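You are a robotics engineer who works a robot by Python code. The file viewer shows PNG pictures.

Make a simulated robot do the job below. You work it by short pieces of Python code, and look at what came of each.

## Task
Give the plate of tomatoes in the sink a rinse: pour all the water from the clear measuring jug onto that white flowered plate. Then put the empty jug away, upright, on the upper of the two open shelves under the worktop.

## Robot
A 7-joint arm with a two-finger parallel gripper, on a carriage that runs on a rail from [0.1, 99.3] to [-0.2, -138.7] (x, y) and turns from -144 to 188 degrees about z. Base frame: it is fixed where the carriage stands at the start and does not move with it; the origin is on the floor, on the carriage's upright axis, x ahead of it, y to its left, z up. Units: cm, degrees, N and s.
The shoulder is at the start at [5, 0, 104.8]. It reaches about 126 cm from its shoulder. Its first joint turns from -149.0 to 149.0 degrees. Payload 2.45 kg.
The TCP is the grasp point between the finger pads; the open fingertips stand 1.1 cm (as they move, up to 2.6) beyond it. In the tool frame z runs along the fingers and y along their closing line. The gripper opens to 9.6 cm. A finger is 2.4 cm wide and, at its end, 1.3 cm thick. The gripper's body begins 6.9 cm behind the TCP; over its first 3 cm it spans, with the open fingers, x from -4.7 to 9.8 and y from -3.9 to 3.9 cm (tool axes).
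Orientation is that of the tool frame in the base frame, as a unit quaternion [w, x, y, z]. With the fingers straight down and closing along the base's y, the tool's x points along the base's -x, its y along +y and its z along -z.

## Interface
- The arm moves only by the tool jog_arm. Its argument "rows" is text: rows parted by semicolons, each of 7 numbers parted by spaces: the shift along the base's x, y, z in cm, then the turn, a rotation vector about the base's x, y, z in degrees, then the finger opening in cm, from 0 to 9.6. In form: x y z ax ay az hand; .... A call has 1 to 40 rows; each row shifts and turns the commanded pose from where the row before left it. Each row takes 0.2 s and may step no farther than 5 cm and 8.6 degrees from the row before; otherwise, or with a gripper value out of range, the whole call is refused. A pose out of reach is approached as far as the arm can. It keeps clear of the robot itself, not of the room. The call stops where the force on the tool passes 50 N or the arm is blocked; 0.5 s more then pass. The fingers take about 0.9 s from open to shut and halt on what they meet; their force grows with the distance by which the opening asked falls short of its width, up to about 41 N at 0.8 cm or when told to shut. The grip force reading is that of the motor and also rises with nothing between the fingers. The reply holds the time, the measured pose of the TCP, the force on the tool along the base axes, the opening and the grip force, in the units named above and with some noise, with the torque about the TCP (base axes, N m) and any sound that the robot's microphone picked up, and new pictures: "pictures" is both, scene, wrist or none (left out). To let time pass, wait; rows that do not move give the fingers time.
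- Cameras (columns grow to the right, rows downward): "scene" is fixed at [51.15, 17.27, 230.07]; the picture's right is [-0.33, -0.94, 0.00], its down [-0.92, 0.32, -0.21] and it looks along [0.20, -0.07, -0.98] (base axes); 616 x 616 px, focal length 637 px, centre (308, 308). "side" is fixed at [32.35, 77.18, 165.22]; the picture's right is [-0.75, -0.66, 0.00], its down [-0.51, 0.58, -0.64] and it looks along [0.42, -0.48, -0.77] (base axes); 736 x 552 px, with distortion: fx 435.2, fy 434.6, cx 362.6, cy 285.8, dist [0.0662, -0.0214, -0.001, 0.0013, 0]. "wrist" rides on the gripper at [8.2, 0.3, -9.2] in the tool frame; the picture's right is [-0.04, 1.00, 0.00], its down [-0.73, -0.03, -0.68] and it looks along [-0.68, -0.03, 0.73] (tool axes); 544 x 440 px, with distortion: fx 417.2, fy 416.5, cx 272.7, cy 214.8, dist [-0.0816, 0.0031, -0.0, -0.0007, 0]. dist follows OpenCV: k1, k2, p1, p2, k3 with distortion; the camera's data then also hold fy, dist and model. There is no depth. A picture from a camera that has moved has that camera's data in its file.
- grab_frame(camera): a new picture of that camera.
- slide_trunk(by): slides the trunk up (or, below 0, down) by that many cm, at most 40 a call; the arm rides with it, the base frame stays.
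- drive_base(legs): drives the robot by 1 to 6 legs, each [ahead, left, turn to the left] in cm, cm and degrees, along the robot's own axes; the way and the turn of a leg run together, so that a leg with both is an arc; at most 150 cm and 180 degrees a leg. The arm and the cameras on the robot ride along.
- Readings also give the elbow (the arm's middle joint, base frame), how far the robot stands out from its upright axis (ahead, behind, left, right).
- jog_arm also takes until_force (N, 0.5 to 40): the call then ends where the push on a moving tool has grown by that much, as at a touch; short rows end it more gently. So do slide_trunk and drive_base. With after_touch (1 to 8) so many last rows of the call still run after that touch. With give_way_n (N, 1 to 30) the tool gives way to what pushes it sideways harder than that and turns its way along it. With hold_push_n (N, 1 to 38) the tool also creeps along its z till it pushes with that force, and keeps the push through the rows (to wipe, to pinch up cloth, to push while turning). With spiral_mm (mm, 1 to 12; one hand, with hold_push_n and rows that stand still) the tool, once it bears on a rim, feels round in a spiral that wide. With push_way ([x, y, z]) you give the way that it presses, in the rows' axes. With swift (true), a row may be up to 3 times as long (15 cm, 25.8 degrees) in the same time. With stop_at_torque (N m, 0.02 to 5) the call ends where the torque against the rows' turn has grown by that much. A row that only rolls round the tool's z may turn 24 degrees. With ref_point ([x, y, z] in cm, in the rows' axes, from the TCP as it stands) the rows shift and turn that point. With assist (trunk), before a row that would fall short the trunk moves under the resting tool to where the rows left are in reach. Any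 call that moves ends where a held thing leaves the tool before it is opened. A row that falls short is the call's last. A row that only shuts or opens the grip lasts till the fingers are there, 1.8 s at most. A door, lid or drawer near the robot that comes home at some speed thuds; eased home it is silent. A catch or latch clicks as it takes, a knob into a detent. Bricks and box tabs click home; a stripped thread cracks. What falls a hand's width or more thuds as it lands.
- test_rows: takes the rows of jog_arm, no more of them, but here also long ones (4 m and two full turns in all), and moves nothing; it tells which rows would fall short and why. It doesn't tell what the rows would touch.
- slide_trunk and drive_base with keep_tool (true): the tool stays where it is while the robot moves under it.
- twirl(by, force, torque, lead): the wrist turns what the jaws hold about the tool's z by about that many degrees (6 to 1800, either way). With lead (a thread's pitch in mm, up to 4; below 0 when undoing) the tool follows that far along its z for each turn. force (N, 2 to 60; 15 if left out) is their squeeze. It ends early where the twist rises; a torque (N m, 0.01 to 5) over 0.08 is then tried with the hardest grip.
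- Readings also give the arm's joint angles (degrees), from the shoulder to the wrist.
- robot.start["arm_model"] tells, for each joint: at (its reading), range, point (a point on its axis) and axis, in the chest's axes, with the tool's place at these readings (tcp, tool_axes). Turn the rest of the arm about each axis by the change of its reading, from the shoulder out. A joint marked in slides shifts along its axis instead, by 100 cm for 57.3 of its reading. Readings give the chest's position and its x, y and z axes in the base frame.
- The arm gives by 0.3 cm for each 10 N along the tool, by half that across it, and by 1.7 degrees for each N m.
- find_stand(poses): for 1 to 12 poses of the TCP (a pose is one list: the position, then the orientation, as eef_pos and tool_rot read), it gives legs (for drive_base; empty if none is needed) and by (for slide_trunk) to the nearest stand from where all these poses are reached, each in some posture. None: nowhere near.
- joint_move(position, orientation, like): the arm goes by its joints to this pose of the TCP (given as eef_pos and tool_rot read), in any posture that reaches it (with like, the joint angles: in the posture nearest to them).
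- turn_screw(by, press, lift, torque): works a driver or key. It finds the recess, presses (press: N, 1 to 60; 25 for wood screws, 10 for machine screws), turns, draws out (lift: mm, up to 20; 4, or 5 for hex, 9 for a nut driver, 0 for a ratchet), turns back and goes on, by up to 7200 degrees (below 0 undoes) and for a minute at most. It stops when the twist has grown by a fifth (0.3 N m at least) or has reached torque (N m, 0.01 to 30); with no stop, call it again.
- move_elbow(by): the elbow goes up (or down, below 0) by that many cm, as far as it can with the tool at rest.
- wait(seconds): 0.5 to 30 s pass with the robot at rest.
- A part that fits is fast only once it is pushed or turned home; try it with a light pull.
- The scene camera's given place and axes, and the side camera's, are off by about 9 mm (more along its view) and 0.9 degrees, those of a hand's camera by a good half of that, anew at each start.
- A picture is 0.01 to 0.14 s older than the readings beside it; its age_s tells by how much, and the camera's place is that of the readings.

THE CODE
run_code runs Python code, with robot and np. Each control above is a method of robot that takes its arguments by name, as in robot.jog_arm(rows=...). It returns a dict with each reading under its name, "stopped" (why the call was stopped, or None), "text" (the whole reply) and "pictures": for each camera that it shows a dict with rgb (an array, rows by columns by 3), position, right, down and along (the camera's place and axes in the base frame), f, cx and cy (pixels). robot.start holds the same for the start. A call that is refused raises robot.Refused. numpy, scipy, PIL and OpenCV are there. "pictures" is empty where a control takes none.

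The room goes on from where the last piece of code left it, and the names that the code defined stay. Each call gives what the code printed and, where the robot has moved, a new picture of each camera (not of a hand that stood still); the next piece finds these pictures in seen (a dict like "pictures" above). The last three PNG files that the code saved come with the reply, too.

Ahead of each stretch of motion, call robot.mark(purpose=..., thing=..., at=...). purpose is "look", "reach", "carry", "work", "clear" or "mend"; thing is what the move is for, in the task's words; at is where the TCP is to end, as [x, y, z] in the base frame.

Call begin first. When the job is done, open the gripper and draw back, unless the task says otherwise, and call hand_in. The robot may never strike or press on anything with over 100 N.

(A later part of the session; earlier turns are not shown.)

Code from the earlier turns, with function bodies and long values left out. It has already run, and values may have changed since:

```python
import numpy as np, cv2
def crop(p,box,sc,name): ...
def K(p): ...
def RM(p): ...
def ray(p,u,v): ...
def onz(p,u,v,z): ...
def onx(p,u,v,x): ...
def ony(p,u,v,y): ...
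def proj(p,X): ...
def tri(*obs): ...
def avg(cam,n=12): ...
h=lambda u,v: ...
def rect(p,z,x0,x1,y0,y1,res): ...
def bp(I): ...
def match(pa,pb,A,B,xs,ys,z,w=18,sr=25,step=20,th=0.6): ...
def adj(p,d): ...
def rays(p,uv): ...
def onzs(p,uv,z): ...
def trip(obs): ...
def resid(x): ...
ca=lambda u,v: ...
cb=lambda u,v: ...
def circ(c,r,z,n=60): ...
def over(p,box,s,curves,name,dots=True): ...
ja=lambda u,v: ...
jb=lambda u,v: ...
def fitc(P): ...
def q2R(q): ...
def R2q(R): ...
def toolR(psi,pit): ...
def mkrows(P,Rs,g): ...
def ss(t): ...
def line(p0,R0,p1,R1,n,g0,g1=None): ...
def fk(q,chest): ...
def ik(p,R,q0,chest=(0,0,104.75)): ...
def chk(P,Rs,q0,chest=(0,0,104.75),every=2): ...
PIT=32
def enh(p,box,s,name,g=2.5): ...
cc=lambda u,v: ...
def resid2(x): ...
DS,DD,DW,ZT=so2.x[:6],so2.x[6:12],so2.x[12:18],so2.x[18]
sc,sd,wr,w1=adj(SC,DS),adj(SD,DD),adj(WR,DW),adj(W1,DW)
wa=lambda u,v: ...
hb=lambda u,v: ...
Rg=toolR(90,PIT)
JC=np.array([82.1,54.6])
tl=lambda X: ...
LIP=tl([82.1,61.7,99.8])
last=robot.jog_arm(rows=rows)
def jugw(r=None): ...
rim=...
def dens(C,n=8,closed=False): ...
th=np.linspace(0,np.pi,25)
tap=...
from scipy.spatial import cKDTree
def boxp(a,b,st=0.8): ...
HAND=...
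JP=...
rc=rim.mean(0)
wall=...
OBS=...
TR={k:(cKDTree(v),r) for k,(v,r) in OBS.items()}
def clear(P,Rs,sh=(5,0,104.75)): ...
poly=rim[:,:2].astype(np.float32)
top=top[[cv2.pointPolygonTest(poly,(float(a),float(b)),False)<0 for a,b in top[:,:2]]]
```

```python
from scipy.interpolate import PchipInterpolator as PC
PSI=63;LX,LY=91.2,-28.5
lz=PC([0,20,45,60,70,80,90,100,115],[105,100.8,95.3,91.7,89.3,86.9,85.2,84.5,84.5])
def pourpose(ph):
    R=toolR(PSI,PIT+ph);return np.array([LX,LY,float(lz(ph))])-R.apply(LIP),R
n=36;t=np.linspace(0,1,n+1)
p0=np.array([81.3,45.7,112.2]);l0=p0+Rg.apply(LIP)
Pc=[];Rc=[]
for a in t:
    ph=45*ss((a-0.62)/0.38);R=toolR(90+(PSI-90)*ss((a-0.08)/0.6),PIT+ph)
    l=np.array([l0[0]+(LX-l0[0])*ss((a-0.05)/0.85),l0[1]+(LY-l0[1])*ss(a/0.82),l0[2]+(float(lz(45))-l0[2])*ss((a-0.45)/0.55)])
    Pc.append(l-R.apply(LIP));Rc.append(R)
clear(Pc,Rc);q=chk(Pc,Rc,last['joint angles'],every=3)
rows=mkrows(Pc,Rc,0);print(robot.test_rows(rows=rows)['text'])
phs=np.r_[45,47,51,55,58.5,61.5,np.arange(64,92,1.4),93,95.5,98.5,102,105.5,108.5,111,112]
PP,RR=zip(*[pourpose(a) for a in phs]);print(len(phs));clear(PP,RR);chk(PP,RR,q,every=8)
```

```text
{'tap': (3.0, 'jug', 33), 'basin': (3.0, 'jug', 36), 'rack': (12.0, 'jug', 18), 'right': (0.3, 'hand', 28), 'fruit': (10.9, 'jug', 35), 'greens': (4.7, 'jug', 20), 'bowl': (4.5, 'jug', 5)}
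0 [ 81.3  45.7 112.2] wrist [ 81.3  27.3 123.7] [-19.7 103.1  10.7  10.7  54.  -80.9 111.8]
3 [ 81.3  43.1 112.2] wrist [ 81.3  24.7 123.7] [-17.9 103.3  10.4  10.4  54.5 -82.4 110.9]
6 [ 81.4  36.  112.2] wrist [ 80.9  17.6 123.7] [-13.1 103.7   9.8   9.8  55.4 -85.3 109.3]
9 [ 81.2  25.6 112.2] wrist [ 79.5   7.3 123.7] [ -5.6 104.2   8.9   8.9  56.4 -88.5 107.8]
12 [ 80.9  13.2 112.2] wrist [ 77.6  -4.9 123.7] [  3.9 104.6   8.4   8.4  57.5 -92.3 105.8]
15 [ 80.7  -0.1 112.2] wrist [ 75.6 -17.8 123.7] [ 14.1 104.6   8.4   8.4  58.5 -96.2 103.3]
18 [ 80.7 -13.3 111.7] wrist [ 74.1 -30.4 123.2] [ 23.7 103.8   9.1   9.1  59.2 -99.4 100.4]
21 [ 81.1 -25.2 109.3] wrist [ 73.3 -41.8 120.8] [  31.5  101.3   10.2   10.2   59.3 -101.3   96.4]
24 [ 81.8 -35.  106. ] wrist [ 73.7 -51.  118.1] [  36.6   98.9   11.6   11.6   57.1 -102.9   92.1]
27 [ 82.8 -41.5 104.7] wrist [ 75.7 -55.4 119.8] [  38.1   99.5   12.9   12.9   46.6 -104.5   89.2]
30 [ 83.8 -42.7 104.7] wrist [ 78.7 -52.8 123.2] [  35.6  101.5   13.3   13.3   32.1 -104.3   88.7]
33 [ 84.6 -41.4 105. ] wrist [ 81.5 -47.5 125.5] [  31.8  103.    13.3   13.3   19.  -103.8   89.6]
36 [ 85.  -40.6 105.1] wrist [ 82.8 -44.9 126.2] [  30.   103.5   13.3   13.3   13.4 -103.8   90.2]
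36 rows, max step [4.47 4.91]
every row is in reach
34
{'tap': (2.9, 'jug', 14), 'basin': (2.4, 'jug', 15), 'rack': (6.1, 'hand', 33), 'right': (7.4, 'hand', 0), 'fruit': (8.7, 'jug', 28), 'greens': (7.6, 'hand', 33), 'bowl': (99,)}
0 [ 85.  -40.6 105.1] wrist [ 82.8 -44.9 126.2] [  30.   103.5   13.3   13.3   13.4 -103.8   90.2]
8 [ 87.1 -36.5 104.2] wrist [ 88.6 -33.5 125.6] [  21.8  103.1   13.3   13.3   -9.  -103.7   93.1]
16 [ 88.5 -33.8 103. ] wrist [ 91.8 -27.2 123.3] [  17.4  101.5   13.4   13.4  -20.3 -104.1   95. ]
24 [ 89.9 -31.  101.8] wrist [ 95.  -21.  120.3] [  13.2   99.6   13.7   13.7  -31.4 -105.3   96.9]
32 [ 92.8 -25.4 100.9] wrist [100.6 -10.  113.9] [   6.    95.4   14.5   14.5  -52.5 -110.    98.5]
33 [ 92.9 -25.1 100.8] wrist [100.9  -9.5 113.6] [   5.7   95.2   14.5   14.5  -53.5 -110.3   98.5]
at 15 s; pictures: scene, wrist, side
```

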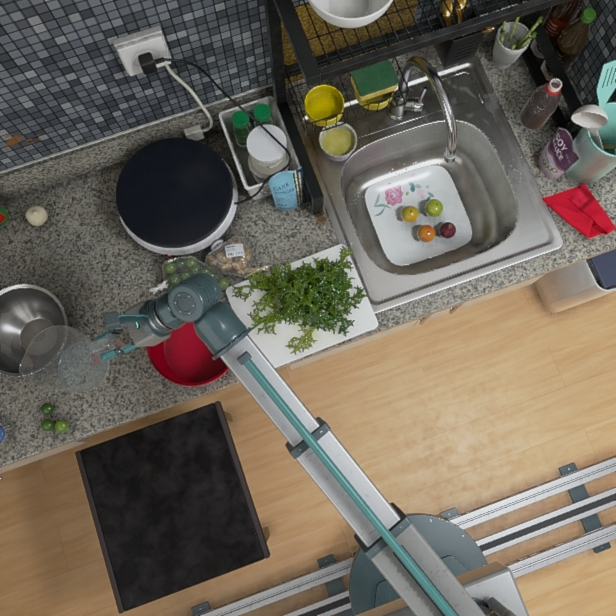

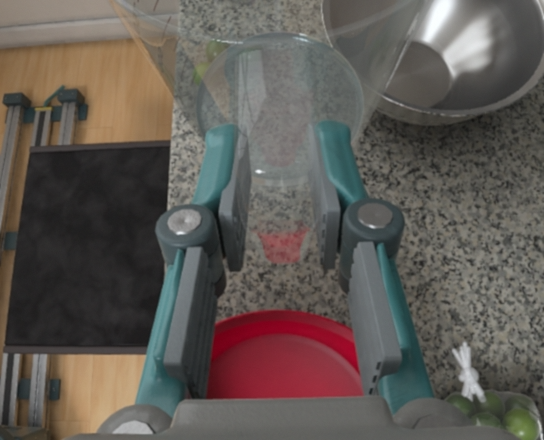

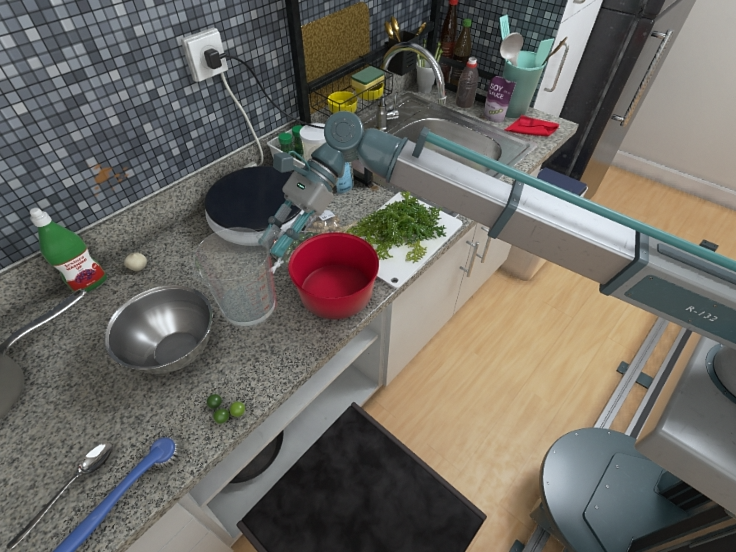

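```python
p1,R1=pourpose(45)
Pc=[];Rc=[]
for a in t:
    ph=45*ss((a-0.52)/0.48);R=toolR(90+(PSI-90)*ss((a-0.08)/0.6),PIT+ph)
    Pc.append(p0+(p1-p0)*np.array([ss((a-0.5)/0.5),ss(a),ss((a-0.45)/0.55)]));Rc.append(R)
clear(Pc,Rc);q=chk(Pc,Rc,last['joint angles'],every=4)
rows=mkrows(Pc,Rc,0);print(robot.test_rows(rows=rows)['text'])
```

```text
{'tap': (2.6, 'jug', 33), 'basin': (3.0, 'jug', 36), 'rack': (10.4, 'jug', 22), 'right': (7.4, 'hand', 36), 'fruit': (10.9, 'jug', 36), 'greens': (1.8, 'jug', 24), 'bowl': (4.5, 'jug', 7)}
0 [ 81.3  45.7 112.2] wrist [ 81.3  27.3 123.7] [-19.7 103.1  10.7  10.7  54.  -80.9 111.8]
4 [ 81.3  42.7 112.2] wrist [ 81.2  24.4 123.7] [-17.7 103.3  10.4  10.4  54.5 -82.4 110.9]
8 [ 81.3  34.8 112.2] wrist [ 80.1  16.5 123.7] [-12.4 103.8   9.5   9.5  55.  -84.1 110.4]
12 [ 81.3  23.3 112.2] wrist [ 78.    5.3 123.7] [ -4.1 104.5   8.5   8.5  55.4 -85.8 110. ]
16 [ 81.3   9.7 112.2] wrist [ 75.7  -7.8 123.7] [  6.3 104.9   7.9   7.9  56.2 -88.4 108.7]
20 [ 81.4  -4.6 111.5] wrist [ 74.  -21.2 123.2] [ 17.1 104.3   8.2   8.2  56.7 -92.1 105.7]
24 [ 82.3 -18.2 109.8] wrist [ 75.  -32.5 124.3] [ 24.9 104.2   9.6   9.6  48.5 -98.  101.9]
28 [ 83.5 -29.7 107.7] wrist [ 78.1 -40.2 125.8] [  28.8  104.2   11.5   11.5   33.9 -102.8   96.4]
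32 [ 84.6 -37.6 105.9] wrist [ 81.3 -43.9 126.4] [  29.9  103.8   12.8   12.8   19.7 -104.    91.8]
36 [ 85.  -40.6 105.1] wrist [ 82.8 -44.9 126.2] [  30.   103.5   13.3   13.3   13.4 -103.8   90.2]
36 rows, max step [3.6 3.9]
every row is in reach
at 15 s; pictures: scene, wrist, side
```

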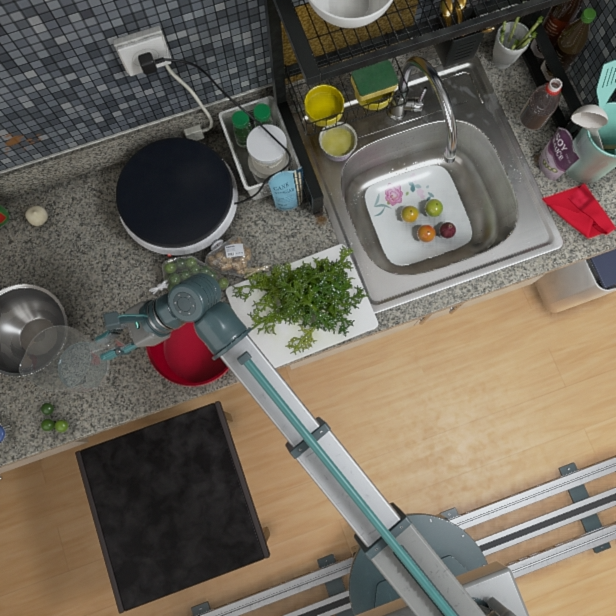

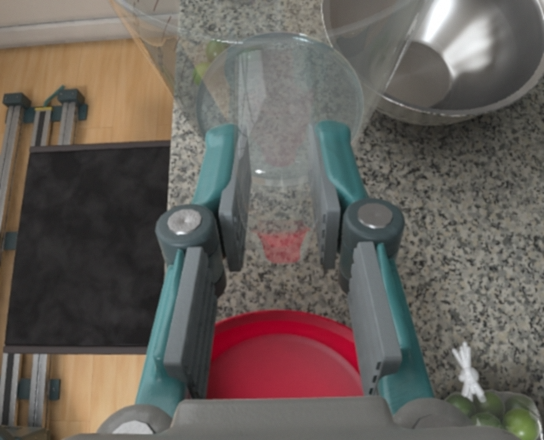

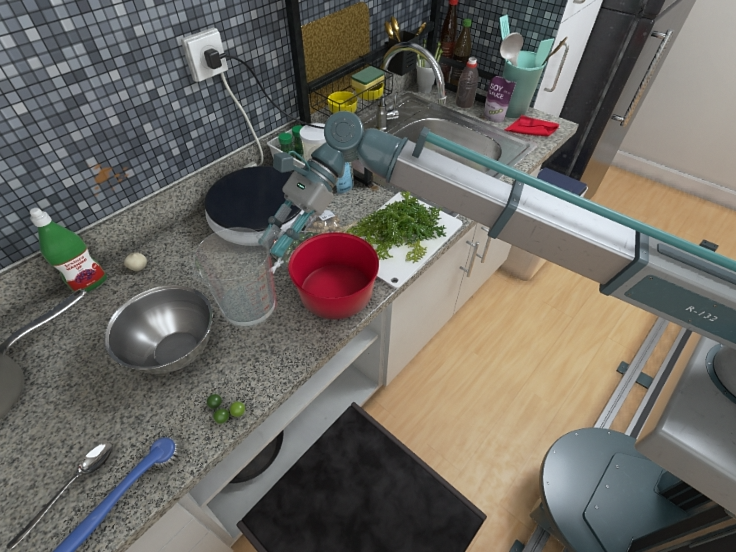

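```python
Pc=[];Rc=[]
for a in t:
    ph=45*ss((a-0.56)/0.44);R=toolR(90+(PSI-90)*ss((a-0.08)/0.6),PIT+ph)
    Pc.append(p0+(p1-p0)*np.array([ss((a-0.66)/0.34),ss(a),ss((a-0.56)/0.44)]));Rc.append(R)
clear(Pc,Rc)
dmin=min(TR['tap'][0].query(p+R.apply(JP))[0].min()-1.3 for p,R in zip(Pc,Rc));assert dmin>2.0
rows=mkrows(Pc,Rc,0)
robot.mark(purpose='carry',thing='clear measuring jug, to the plate in the sink',at=p1.round(1).tolist())
last=robot.jog_arm(rows=rows);print(last['text'])
W5=avg('wrist',6);crop(W5,(0,0,544,440),2,'a.png')
lipw=jugw()[2][0];print(lipw)
drop=np.linspace(lipw,[lipw[0],lipw[1],72],12)
over(adj(avg('side',6),DD),(340,20,540,220),4,jugw()+[drop],'b.png');over(adj(avg('scene',6),DS),(320,40,616,320),3,jugw()+[drop],'c.png')
```

```text
{'tap': (2.8, 'jug', 34), 'basin': (3.0, 'jug', 36), 'rack': (10.8, 'jug', 22), 'right': (7.4, 'hand', 36), 'fruit': (10.9, 'jug', 36), 'greens': (3.9, 'jug', 24), 'bowl': (4.5, 'jug', 7)}
36 rows, max step [3.59 4.24]
time_s: 22.9
eef_pos: [85.01, -40.49, 105.02]
tool_rot: [-0.062, 0.846, 0.521, 0.097]
force: [-0.4, -0.4, -2.4]
torque: [-0.08, 0.06, 0.02]
gripper_width: 2.08
grip_force: 41.1
joint angles: [30.1, 103.4, 13.5, 13.1, 13.6, -103.9, 90.0]
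elbow: [74.26, -40.28, 123.55]
joints allow a turn about the tool's z of: [80.0, -260.0]
trunk travel left (down, up): [-55.3, 15.7]
robot x, y, heading: [-0.17, -0.07, -0.0]
stands out: [90.1, 21.9, 120.3, 159.8]
chest position: [0.02, -0.04, 104.69]
chest axes: [[1.0, 0.0, -0.0002], [0.0, 1.0, 0.0001], [0.0002, -0.0001, 1.0]]
[ 91.09 -28.34  95.23]
at 23 s; pictures: scene, wrist, side, a.png, b.png, c.png
```

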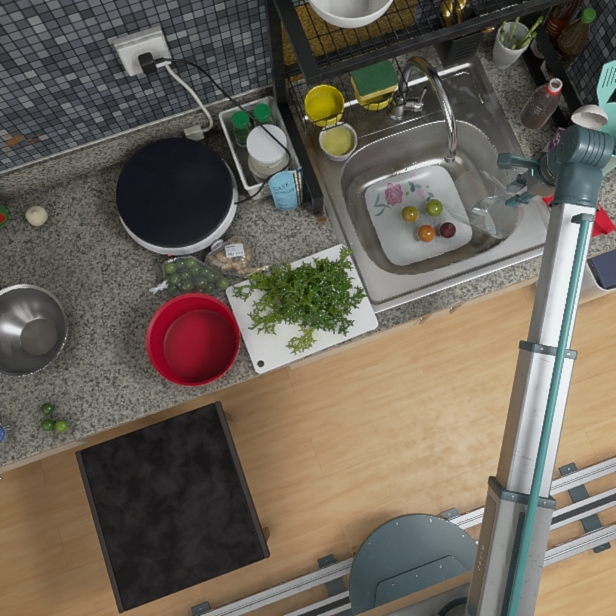

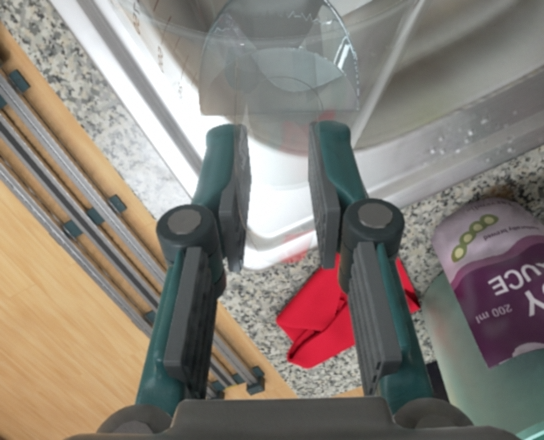

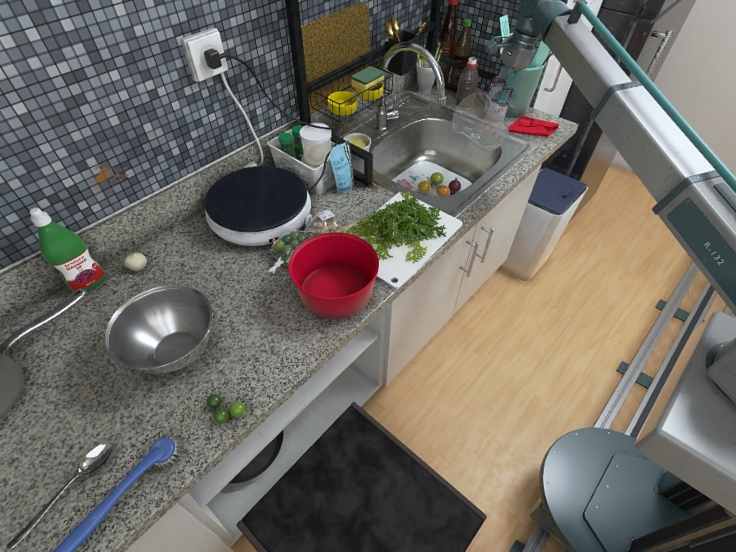

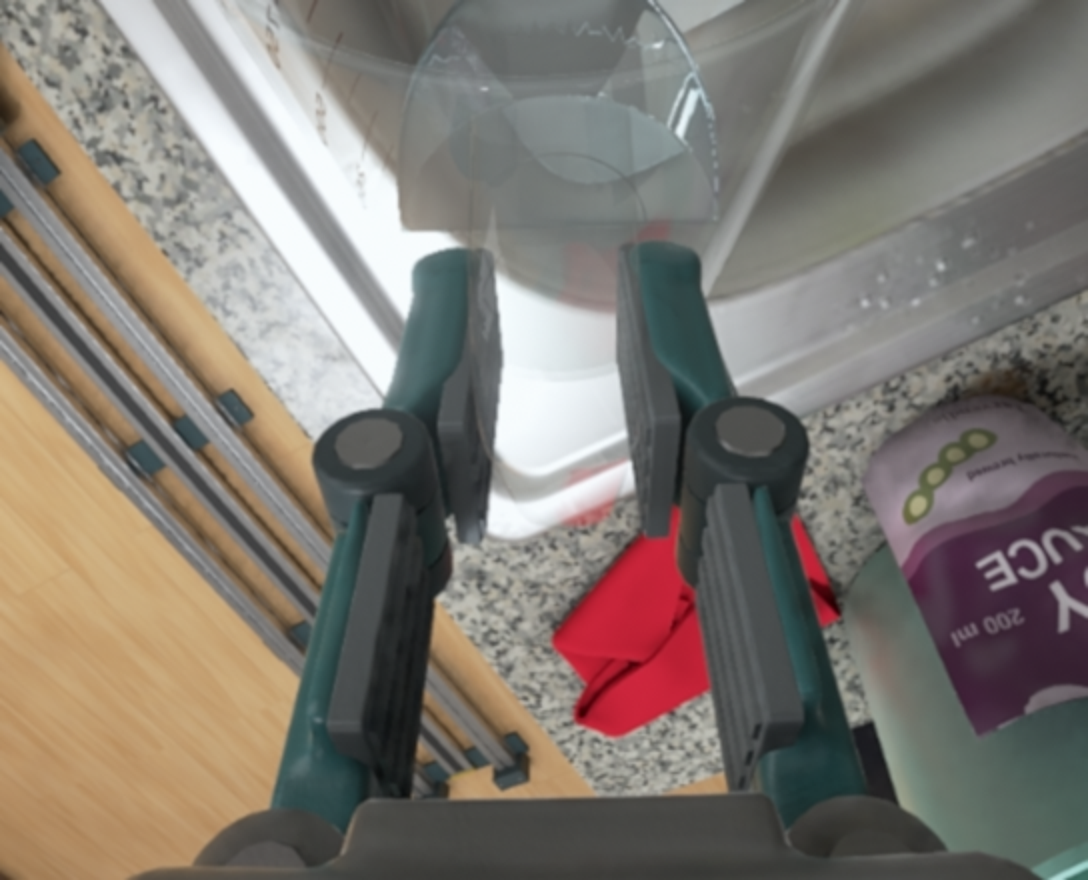

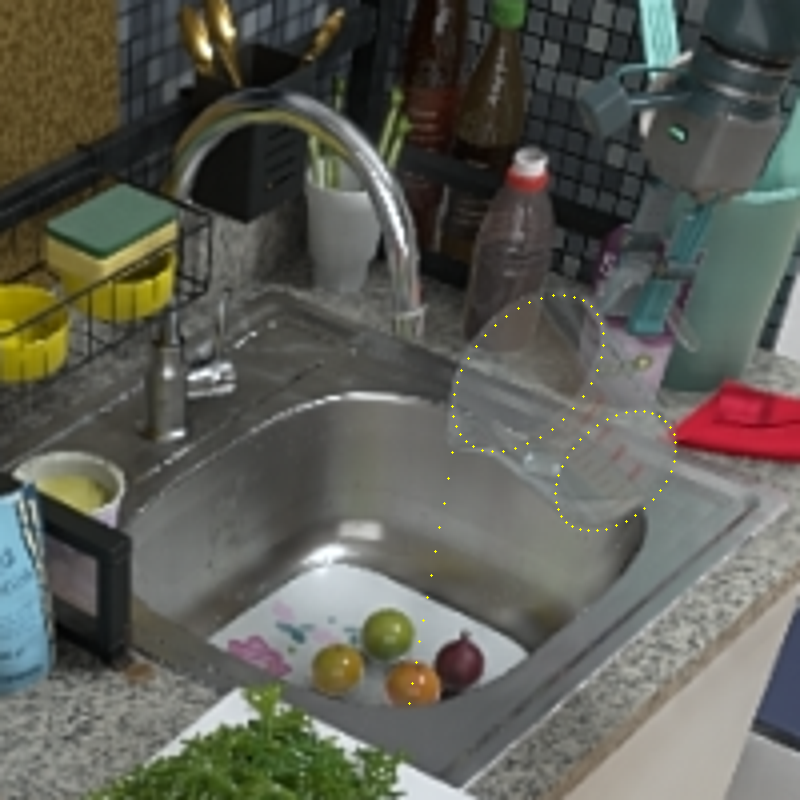

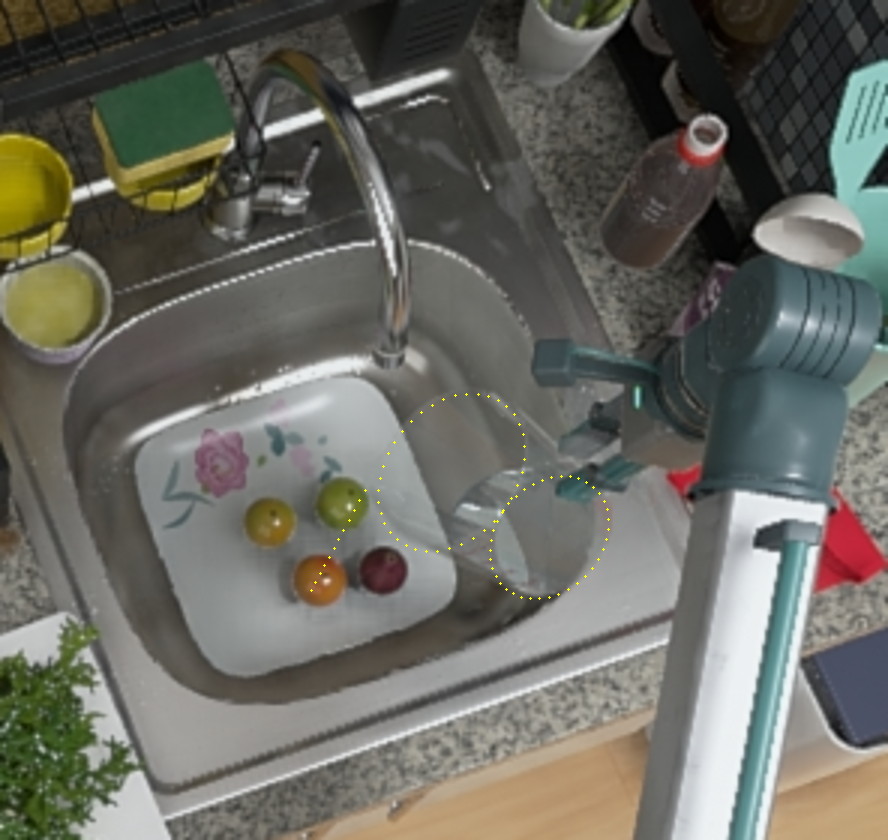

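```python
phs=np.r_[45,46.5,49.5,53,56.5,59.5,62,np.arange(64,92,1.1),93,95.5,98.5,102,105.5,108.5,111,112]
PP,RR=zip(*[pourpose(a) for a in phs]);k=int(np.argmin(abs(phs-80.5)))
r1=mkrows(PP[:k+1],RR[:k+1],0);r2=mkrows(PP[k:],RR[k:],0)+'; 0 0 0 0 0 0 0'*8
robot.mark(purpose='work',thing='pour the water from the jug onto the white flowered plate',at=PP[-1].round(1).tolist())
a=robot.jog_arm(rows=r1,pictures='both');mid=robot.grab_frame(camera='side')['pictures']['side']
if a['stopped'] is None: last=robot.jog_arm(rows=r2)
else: last=a
print(a['text']);print(last['text'])
crop(mid,(340,20,540,220),4,'a.png');crop(a['pictures']['scene'],(320,40,616,320),3,'b.png');crop(avg('side',6),(340,20,540,220),4,'c.png')
```

```text
22 rows, max step [0.75 3.5 ]
18 rows, max step [1.02 3.5 ]
time_s: 27.7
eef_pos: [88.74, -33.42, 102.6]
tool_rot: [0.102, 0.836, 0.513, -0.166]
force: [-0.1, -0.6, -1.7]
torque: [0.04, -0.05, -0.01]
gripper_width: 2.08
grip_force: 40.8
joint angles: [16.5, 101.1, 13.7, 13.2, -22.8, -104.2, 95.4]
elbow: [82.92, -22.99, 120.69]
joints allow a turn about the tool's z of: [70.0, -260.0]
trunk travel left (down, up): [-55.3, 15.7]
robot x, y, heading: [-0.17, -0.07, -0.0]
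stands out: [97.7, 21.8, 120.3, 159.8]
chest position: [0.01, -0.03, 104.69]
chest axes: [[1.0, 0.0, -0.0002], [0.0, 1.0, 0.0], [0.0002, 0.0, 1.0]]
time_s: 33.0
eef_pos: [92.96, -25.13, 100.77]
tool_rot: [0.237, 0.759, 0.467, -0.387]
force: [0.8, 0.0, -1.7]
mean force: [0.01, 0.08, -1.55]
torque: [0.12, -0.07, 0.0]
gripper_width: 2.08
grip_force: 41.4
joint angles: [5.7, 95.2, 14.7, 14.3, -53.4, -110.2, 98.4]
elbow: [90.82, -8.83, 112.57]
joints allow a turn about the tool's z of: [70.0, -270.0]
trunk travel left (down, up): [-55.3, 15.7]
robot x, y, heading: [-0.17, -0.07, -0.0]
stands out: [106.1, 21.8, 120.3, 159.8]
chest position: [0.01, -0.03, 104.69]
chest axes: [[1.0, 0.0, -0.0001], [0.0, 1.0, 0.0], [0.0001, 0.0, 1.0]]
at 33 s; pictures: scene, wrist, side, a.png, b.png, c.png
```

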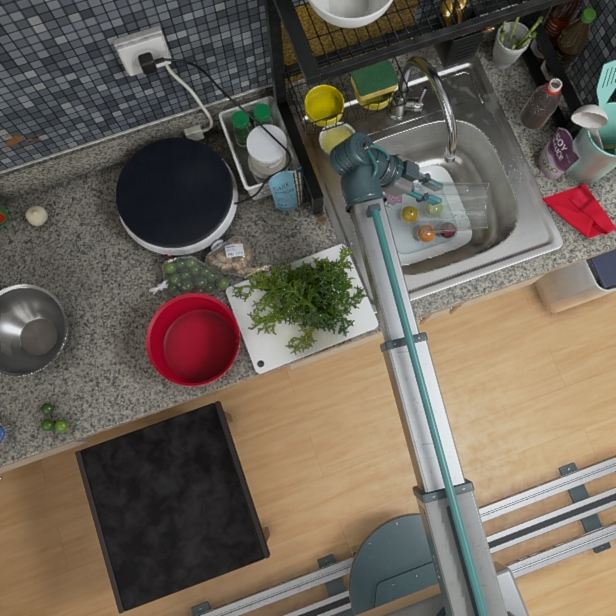

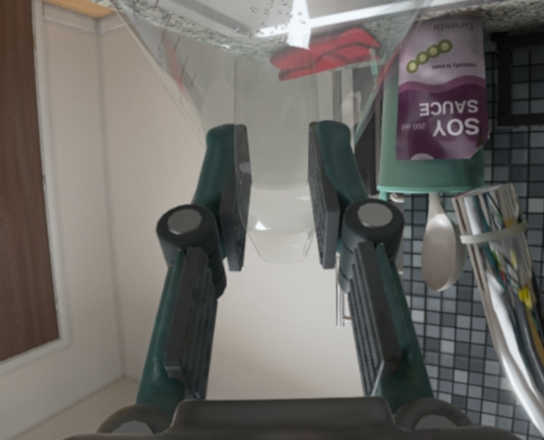

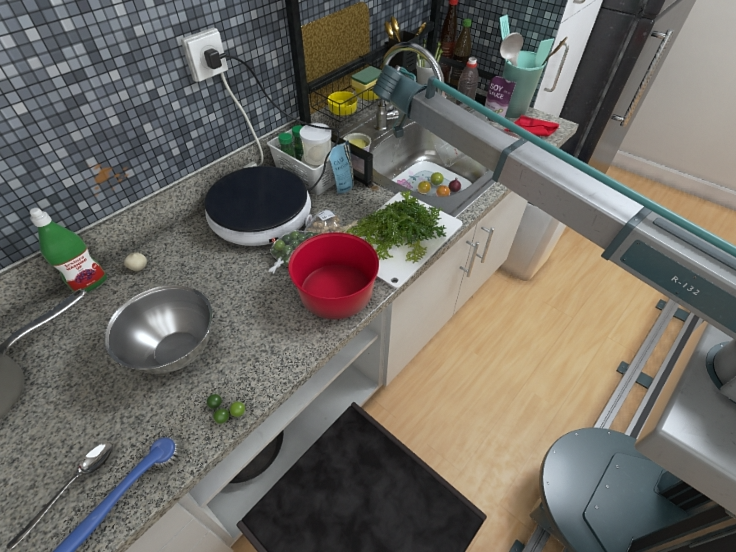

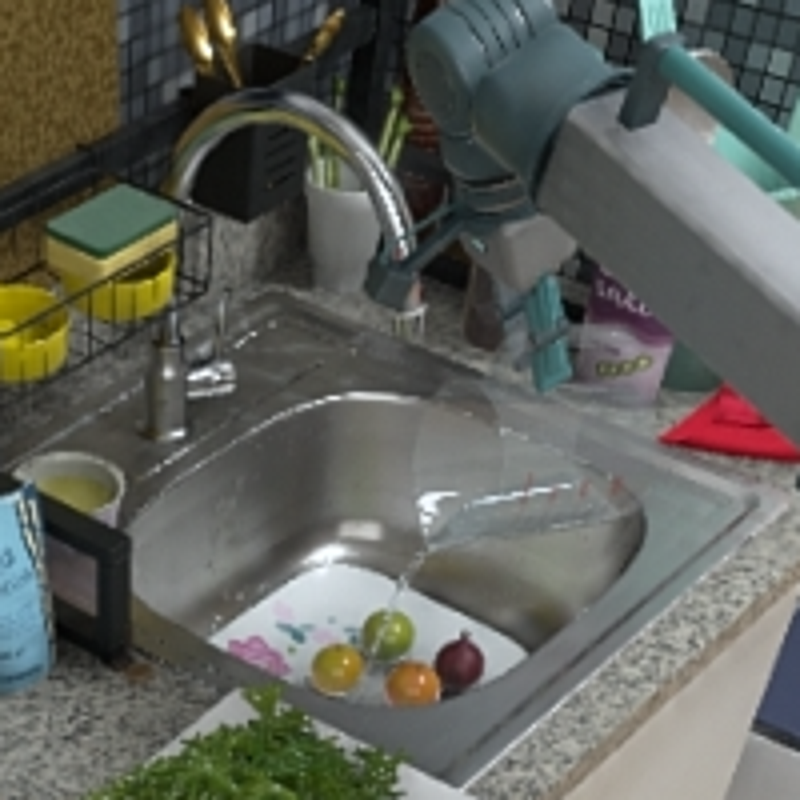

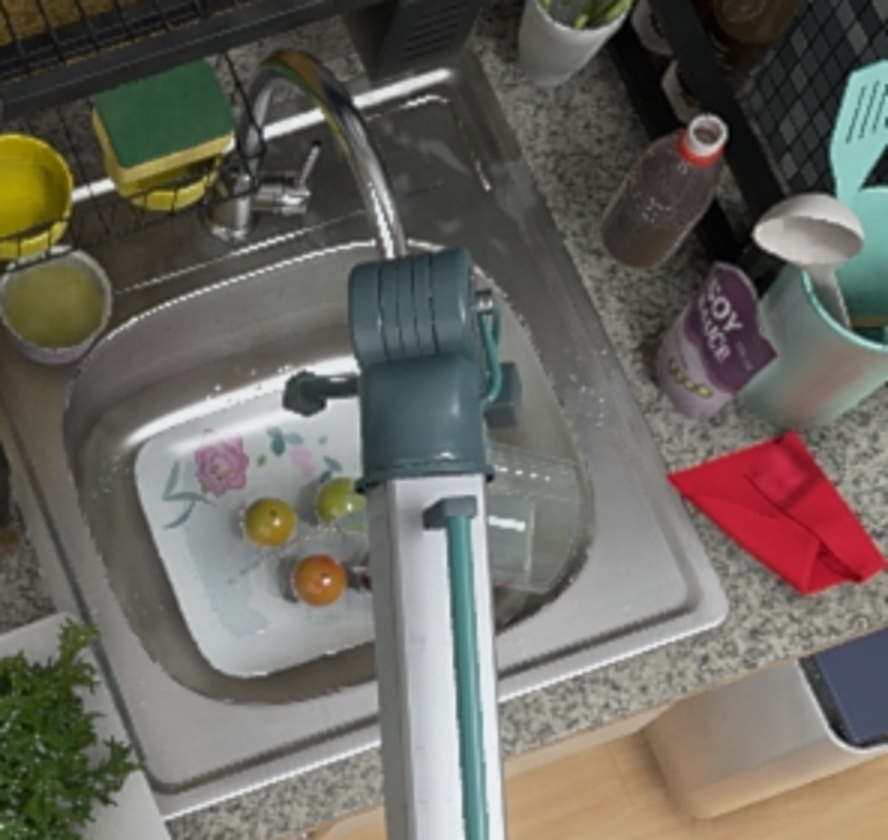

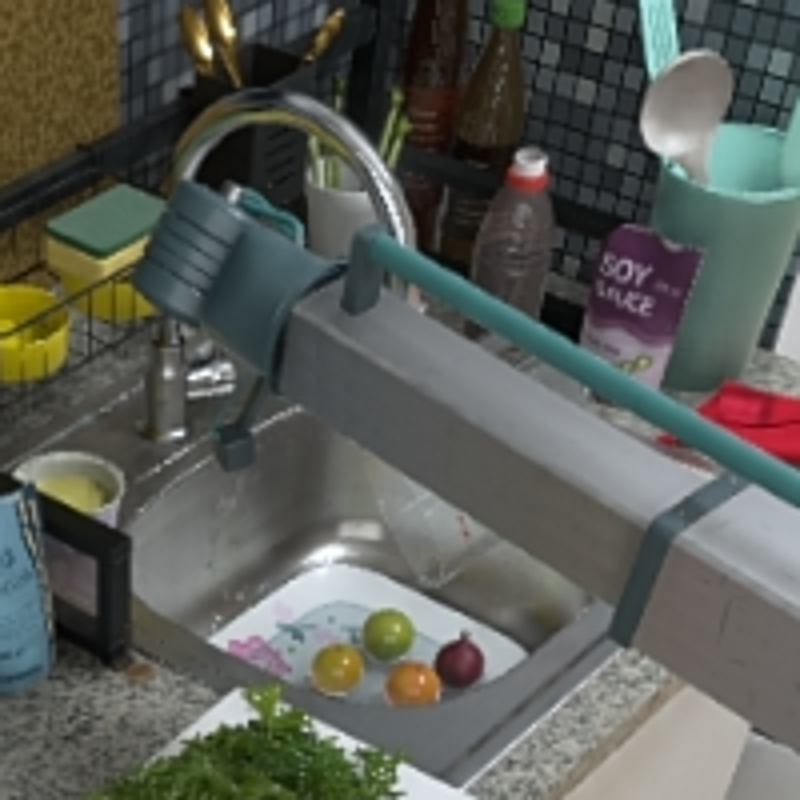

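```python
S6=avg('scene',8);crop(S6,(370,150,520,280),7,'a.png');crop(S6,(60,380,500,616),2.5,'b.png')
print('leg',onz(sc,*h(536,1060),0),onz(sc,*h(536,1060),15),onz(sc,*h(462,838),0))
for z in (5,10,15): print('base disc',z,fitc(onzs(sc,[h(*q) for q in [(700,1170),(715,1105),(760,1052),(830,1028),(900,1045),(945,1085)]],z)))
pe=np.array([48,-41.5,97.]);n=40;t=np.linspace(0,1,n+1)
phf=PC([0,1,3,8,12,17,22,40],[112,110,99,66,41,13,0,0])
Pr=[];Rr=[]
for i in range(n+1):
    ph=float(phf(i));p,_=pourpose(ph)
    b=ss((i-7)/33);R=toolR(PSI*(1-ss((i-14)/26)),PIT+ph)
    p=p+np.array([0,0,3.0*ss(i/10)])
    p=np.array([p[0]+(pe[0]-p[0])*b,p[1]+(pe[1]-p[1])*ss((i-8)/16),p[2]+(pe[2]-p[2])*ss((i-22)/18)])
    Pr.append(p);Rr.append(R)
clear(Pr,Rr);q=chk(Pr,Rr,last['joint angles'],every=3)
rows=mkrows(Pr,Rr,0);print(robot.test_rows(rows=rows)['text'])
print('shelf');chk([np.array(a) for a in [(48,41.5,97),(48,41.5,90),(50,41.5,66),(82,41.5,62),(82,58,62),(82,30,62)]],[toolR(0,PIT)]*6,q,chest=(0,83,104.75),every=1)
```

```text
leg [29.17 40.47  0.  ] [30.61 38.95 15.  ] [69.16 40.68  0.  ]
base disc 5 (array([-4.  , -1.36]), np.float64(22.91254088078935))
base disc 10 (array([-2.77, -0.95]), np.float64(22.40273615027441))
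base disc 15 (array([-1.55, -0.53]), np.float64(21.892931419759453))
{'tap': (2.0, 'jug', 6), 'basin': (3.6, 'jug', 31), 'rack': (5.5, 'arm', 5), 'right': (3.7, 'hand', 14), 'fruit': (8.7, 'jug', 0), 'greens': (7.6, 'hand', 0), 'bowl': (99,)}
0 [ 92.9 -25.1 100.8] wrist [100.9  -9.5 113.6] [   5.7   95.2   14.5   14.5  -53.5 -110.3   98.5]
3 [ 91.2 -28.5 101.9] wrist [ 97.6 -15.8 118.3] [   9.7   98.2   14.    14.   -41.1 -107.5   97.8]
6 [ 88.6 -33.5 104.7] wrist [ 92.2 -26.5 124.9] [  16.9  102.5   13.6   13.6  -21.9 -105.3   94.8]
9 [ 86.  -38.  107.7] wrist [ 86.2 -37.5 129.3] [  24.8  105.3   13.4   13.4   -1.7 -105.4   91.8]
12 [ 82.5 -41.2 108.1] wrist [ 79.6 -46.9 128.8] [  32.1  105.3   13.    13.    17.6 -106.1   89.7]
15 [ 78.5 -42.4 107.2] wrist [ 72.8 -53.6 124.8] [  38.3  103.1   12.2   12.2   36.5 -107.    88.7]
18 [ 74.4 -42.1 106.2] wrist [ 66.  -56.  120.5] [  42.6  100.8   11.    11.    49.8 -105.7   90.6]
21 [ 69.9 -41.7 105.4] wrist [ 58.6 -56.  117.2] [  46.2   99.1    9.3    9.3   58.2 -101.6   93.4]
24 [ 65.  -41.5 105.1] wrist [ 51.4 -53.8 116.6] [ 49.2  99.4   7.5   7.5  58.5 -96.2  97.3]
27 [ 60.3 -41.5 103.8] wrist [ 44.6 -51.1 115.3] [ 52.2  99.2   5.6   5.6  57.5 -89.6 101.1]
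30 [ 55.8 -41.5 101.9] wrist [ 38.7 -48.  113.4] [ 55.   98.4   3.8   3.8  56.  -82.6 104.7]
33 [ 52.1 -41.5  99.8] wrist [ 34.1 -45.1 111.3] [ 57.1  97.    2.3   2.3  54.4 -75.8 107.8]
36 [ 49.4 -41.5  98.1] wrist [ 31.1 -42.8 109.5] [ 58.6  95.5   1.2   1.2  53.1 -70.2 110.1]
39 [ 48.1 -41.5  97.1] wrist [ 29.7 -41.6 108.6] [ 59.3  94.5   0.7   0.7  52.4 -67.2 111.3]
40 [ 48.  -41.5  97. ] wrist [ 29.6 -41.5 108.5] [ 59.3  94.4   0.7   0.7  52.4 -67.  111.3]
40 rows, max step [2.25 6.81]
every row is in reach
shelf
0 [48.  41.5 97. ] wrist [ 29.6  41.5 108.5] [ 59.3  94.4   0.7   0.7  52.4 -67.  111.3]
1 [48.  41.5 90. ] wrist [ 29.6  41.5 101.5] [ 59.3  86.1   0.7   0.7  55.6 -62.1 103.9]
2 [50.  41.5 66. ] wrist [31.6 41.5 77.5] [ 57.3  61.1   3.    3.   71.3 -48.9  77.7]
3 [82.  41.5 62. ] wrist [63.6 41.5 73.5] [ 35.3  66.5   9.3   9.3  66.8 -32.2  96.3]
4 [82 58 62] wrist [63.6 58.  73.5] [ 23.1  63.9   7.2   7.2  68.3 -21.  100.3]
5 [82 30 62] wrist [63.6 30.  73.5] [ 42.1  68.4  11.2  11.2  65.3 -38.7  94.9]
at 33 s; pictures: scene, wrist, side, a.png, b.png
```

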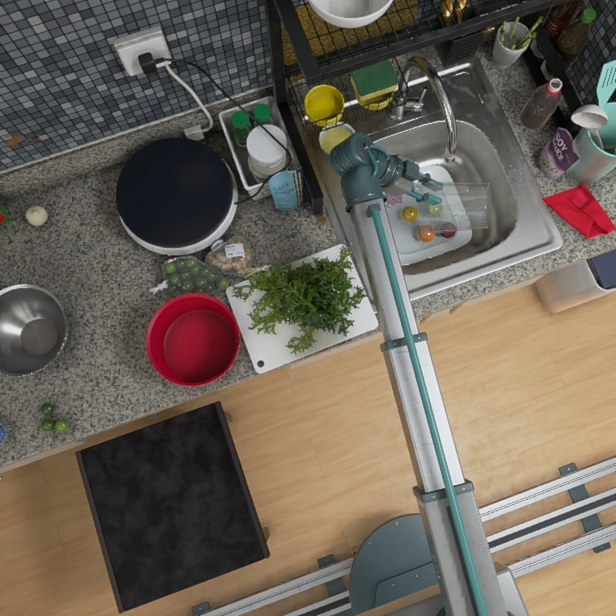

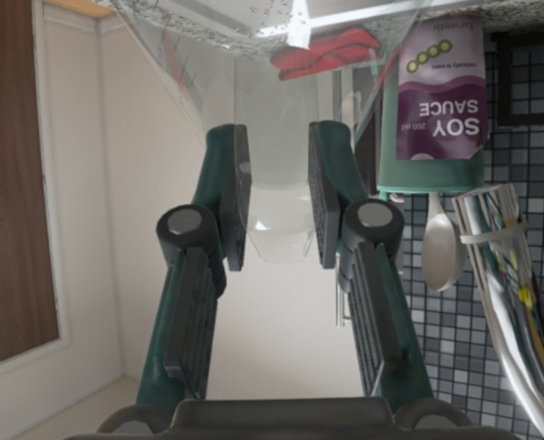

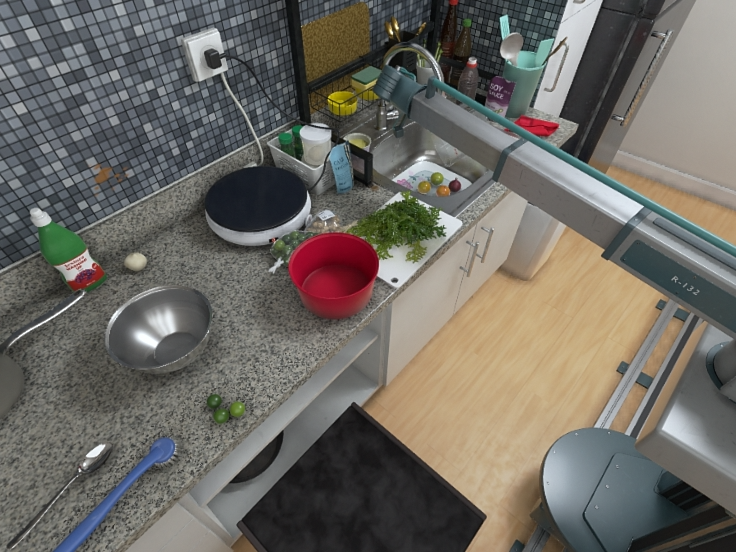

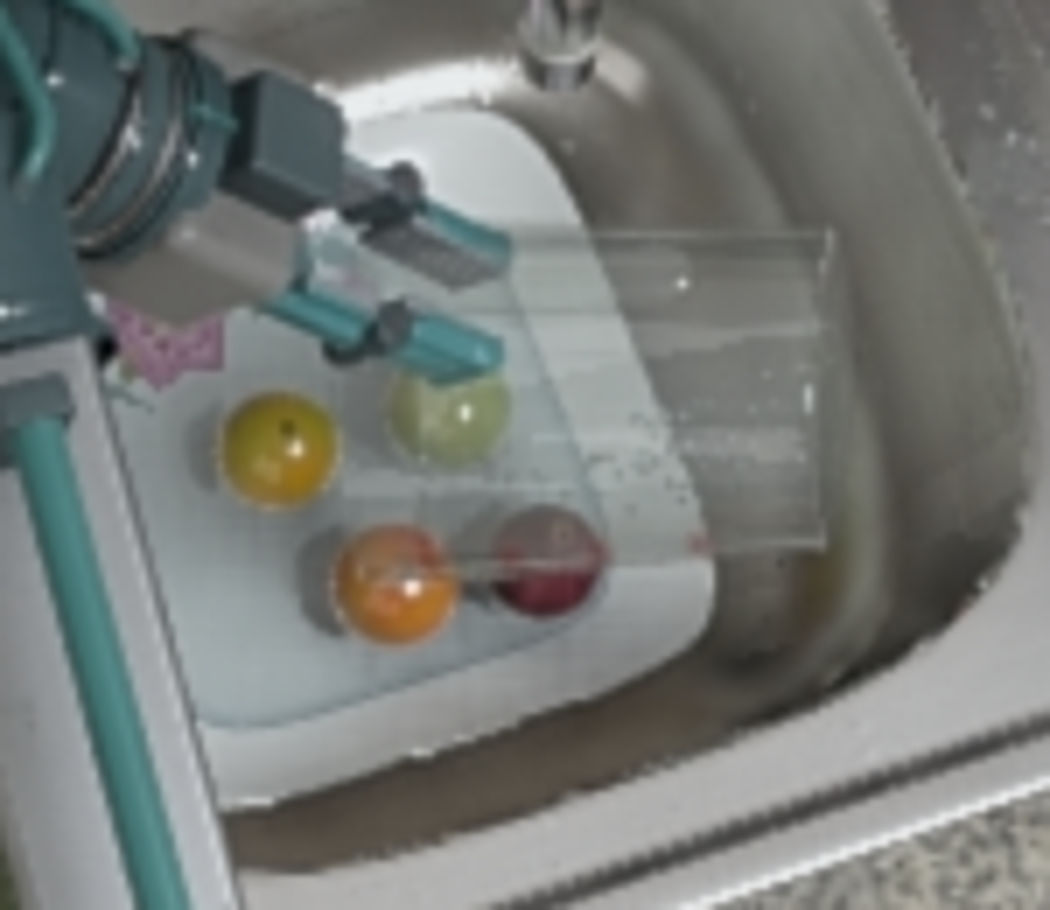

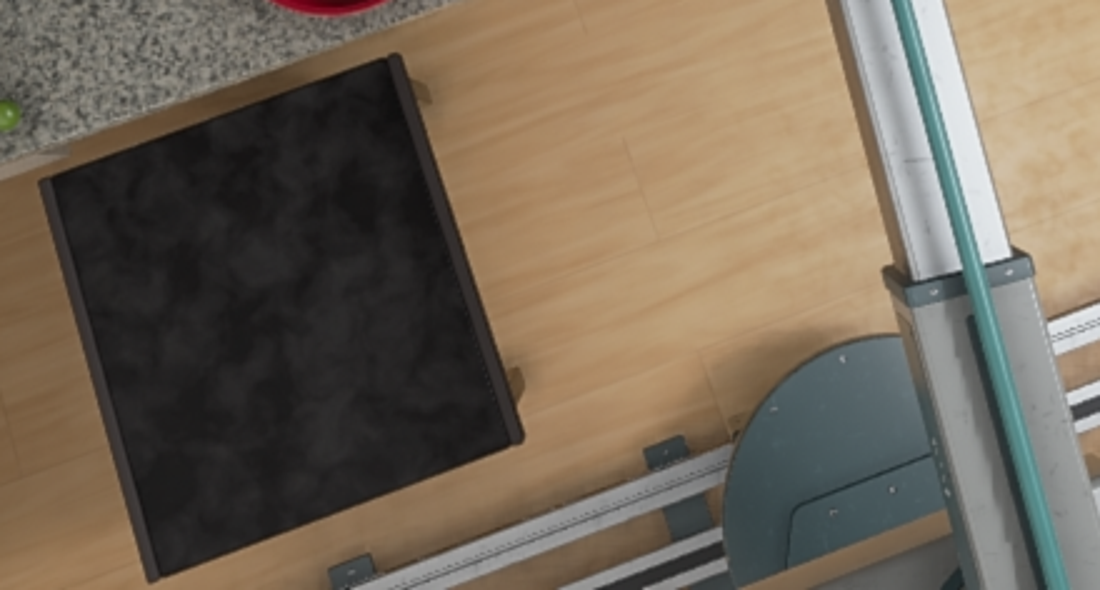

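```python
pe=np.array([48,-41.5,99.]);n=34
phf=PC([0,1,3,8,12,17,22,34],[112,110,99,66,41,13,0,0])
Pr=[];Rr=[]
for i in range(n+1):
    ph=float(phf(i));p,_=pourpose(ph)
    b=ss((i-4)/30);R=toolR(PSI*(1-ss((i-10)/24)),PIT+ph)
    p=p+np.array([-0.8*ss(i/5),0,3.5*ss(i/13)])
    p=np.array([p[0]+(pe[0]-p[0])*b,p[1]+(pe[1]-p[1])*ss((i-7)/12),p[2]+(pe[2]-p[2])*ss((i-18)/16)])
    Pr.append(p);Rr.append(R)
clear(Pr,Rr)
rows=mkrows(Pr,Rr,0);print(robot.test_rows(rows=rows)['text'])
ex=[np.array(a) for a in [(48,-41.5,80),(50,-41.5,66),(82,-41.5,65),(82,-41.5,60),(84,-25,61)]]
print(robot.test_rows(rows=mkrows(Pr[::2]+ex,Rr[::2]+[Rr[-1]]*5,0))['text'])
```

```text
{'tap': (3.1, 'hand', 0), 'basin': (2.8, 'jug', 7), 'rack': (6.1, 'hand', 0), 'right': (7.2, 'hand', 12), 'fruit': (8.7, 'jug', 0), 'greens': (7.6, 'hand', 0), 'bowl': (99,)}
34 rows, max step [2.5  6.81]
every row is in reach
22 rows, max step [32.02 13.41]
every row is in reach
at 33 s; pictures: scene, wrist, side
```

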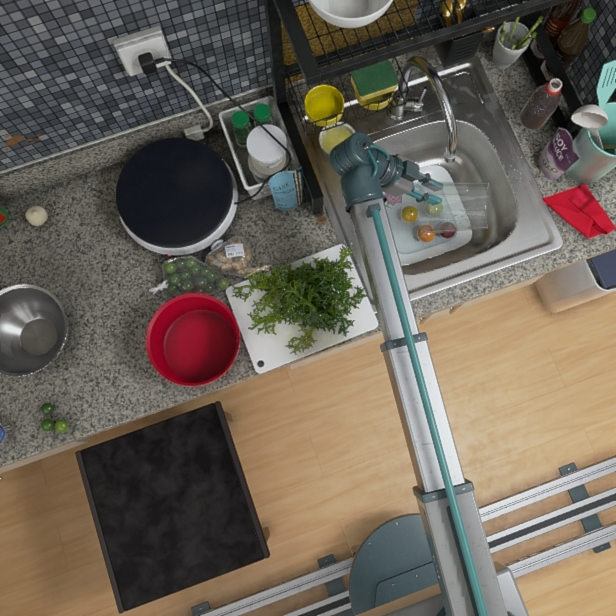

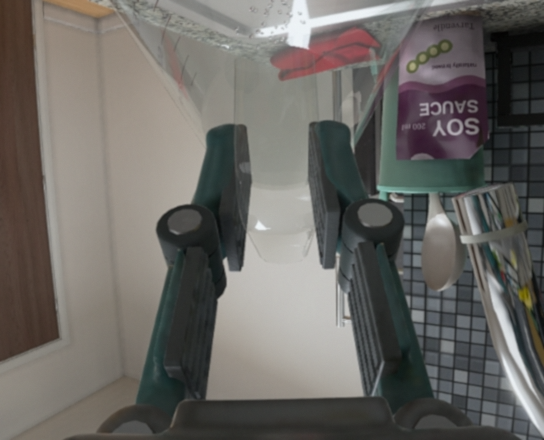

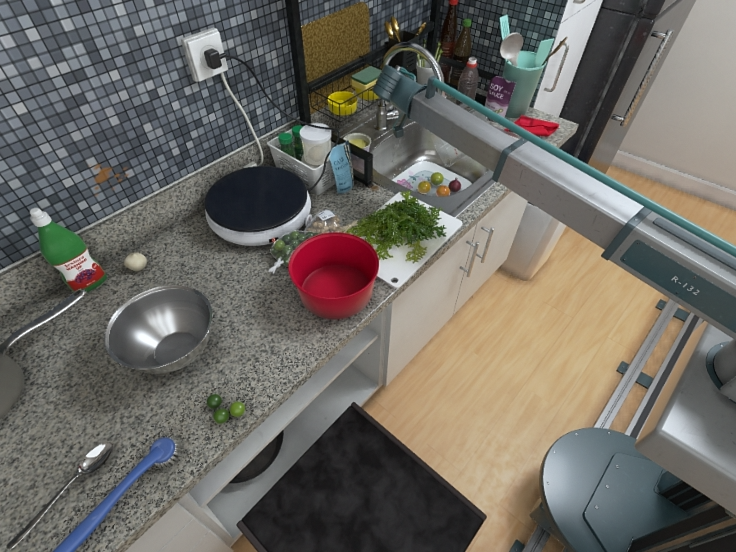

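```python
robot.mark(purpose='carry',thing='empty jug, to the upper open shelf',at=[48,41.5,99])
last=robot.jog_arm(rows=rows);print(last['text'])
if last['stopped'] is None and np.linalg.norm(np.array(last['eef_pos'])-pe)<1 and last['gripper_width']>1.8:
    last=robot.drive_base(legs=[[0,83,0]]);print(last['text'])
W7=avg('wrist',8);crop(W7,(0,0,544,440),2,'a.png')
```

```text
time_s: 40.4
eef_pos: [47.96, -41.41, 98.92]
tool_rot: [0.0, 0.875, 0.0, 0.484]
force: [-0.7, 0.1, -2.4]
torque: [-0.02, 0.11, 0.02]
gripper_width: 2.08
grip_force: 41.0
joint angles: [59.4, 96.7, 0.9, 0.5, 51.5, -68.4, 113.4]
elbow: [24.32, -32.95, 109.18]
joints allow a turn about the tool's z of: [60.0, -280.0]
trunk travel left (down, up): [-55.3, 15.7]
robot x, y, heading: [-0.17, -0.07, -0.0]
stands out: [50.8, 21.8, 120.3, 159.8]
chest position: [0.01, -0.03, 104.69]
chest axes: [[1.0, 0.0, -0.0001], [0.0, 1.0, 0.0], [0.0001, 0.0, 1.0]]
time_s: 44.9
eef_pos: [47.97, 41.31, 98.9]
tool_rot: [0.0, 0.876, -0.001, 0.483]
force: [-0.1, 0.0, -2.3]
torque: [0.0, 0.12, -0.01]
gripper_width: 2.08
grip_force: 41.0
joint angles: [59.4, 96.7, 0.9, 0.6, 51.5, -68.4, 113.4]
elbow: [24.68, 49.76, 109.38]
trunk travel left (down, up): [-55.3, 15.7]
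robot x, y, heading: [-0.11, 82.9, 0.1]
stands out: [50.8, 21.9, 37.5, 242.5]
chest position: [-0.01, 82.8, 104.82]
chest axes: [[1.0, 0.0008, -0.0001], [-0.0008, 1.0, 0.0002], [0.0001, -0.0002, 1.0]]
at 45 s; pictures: scene, wrist, side, a.png
```

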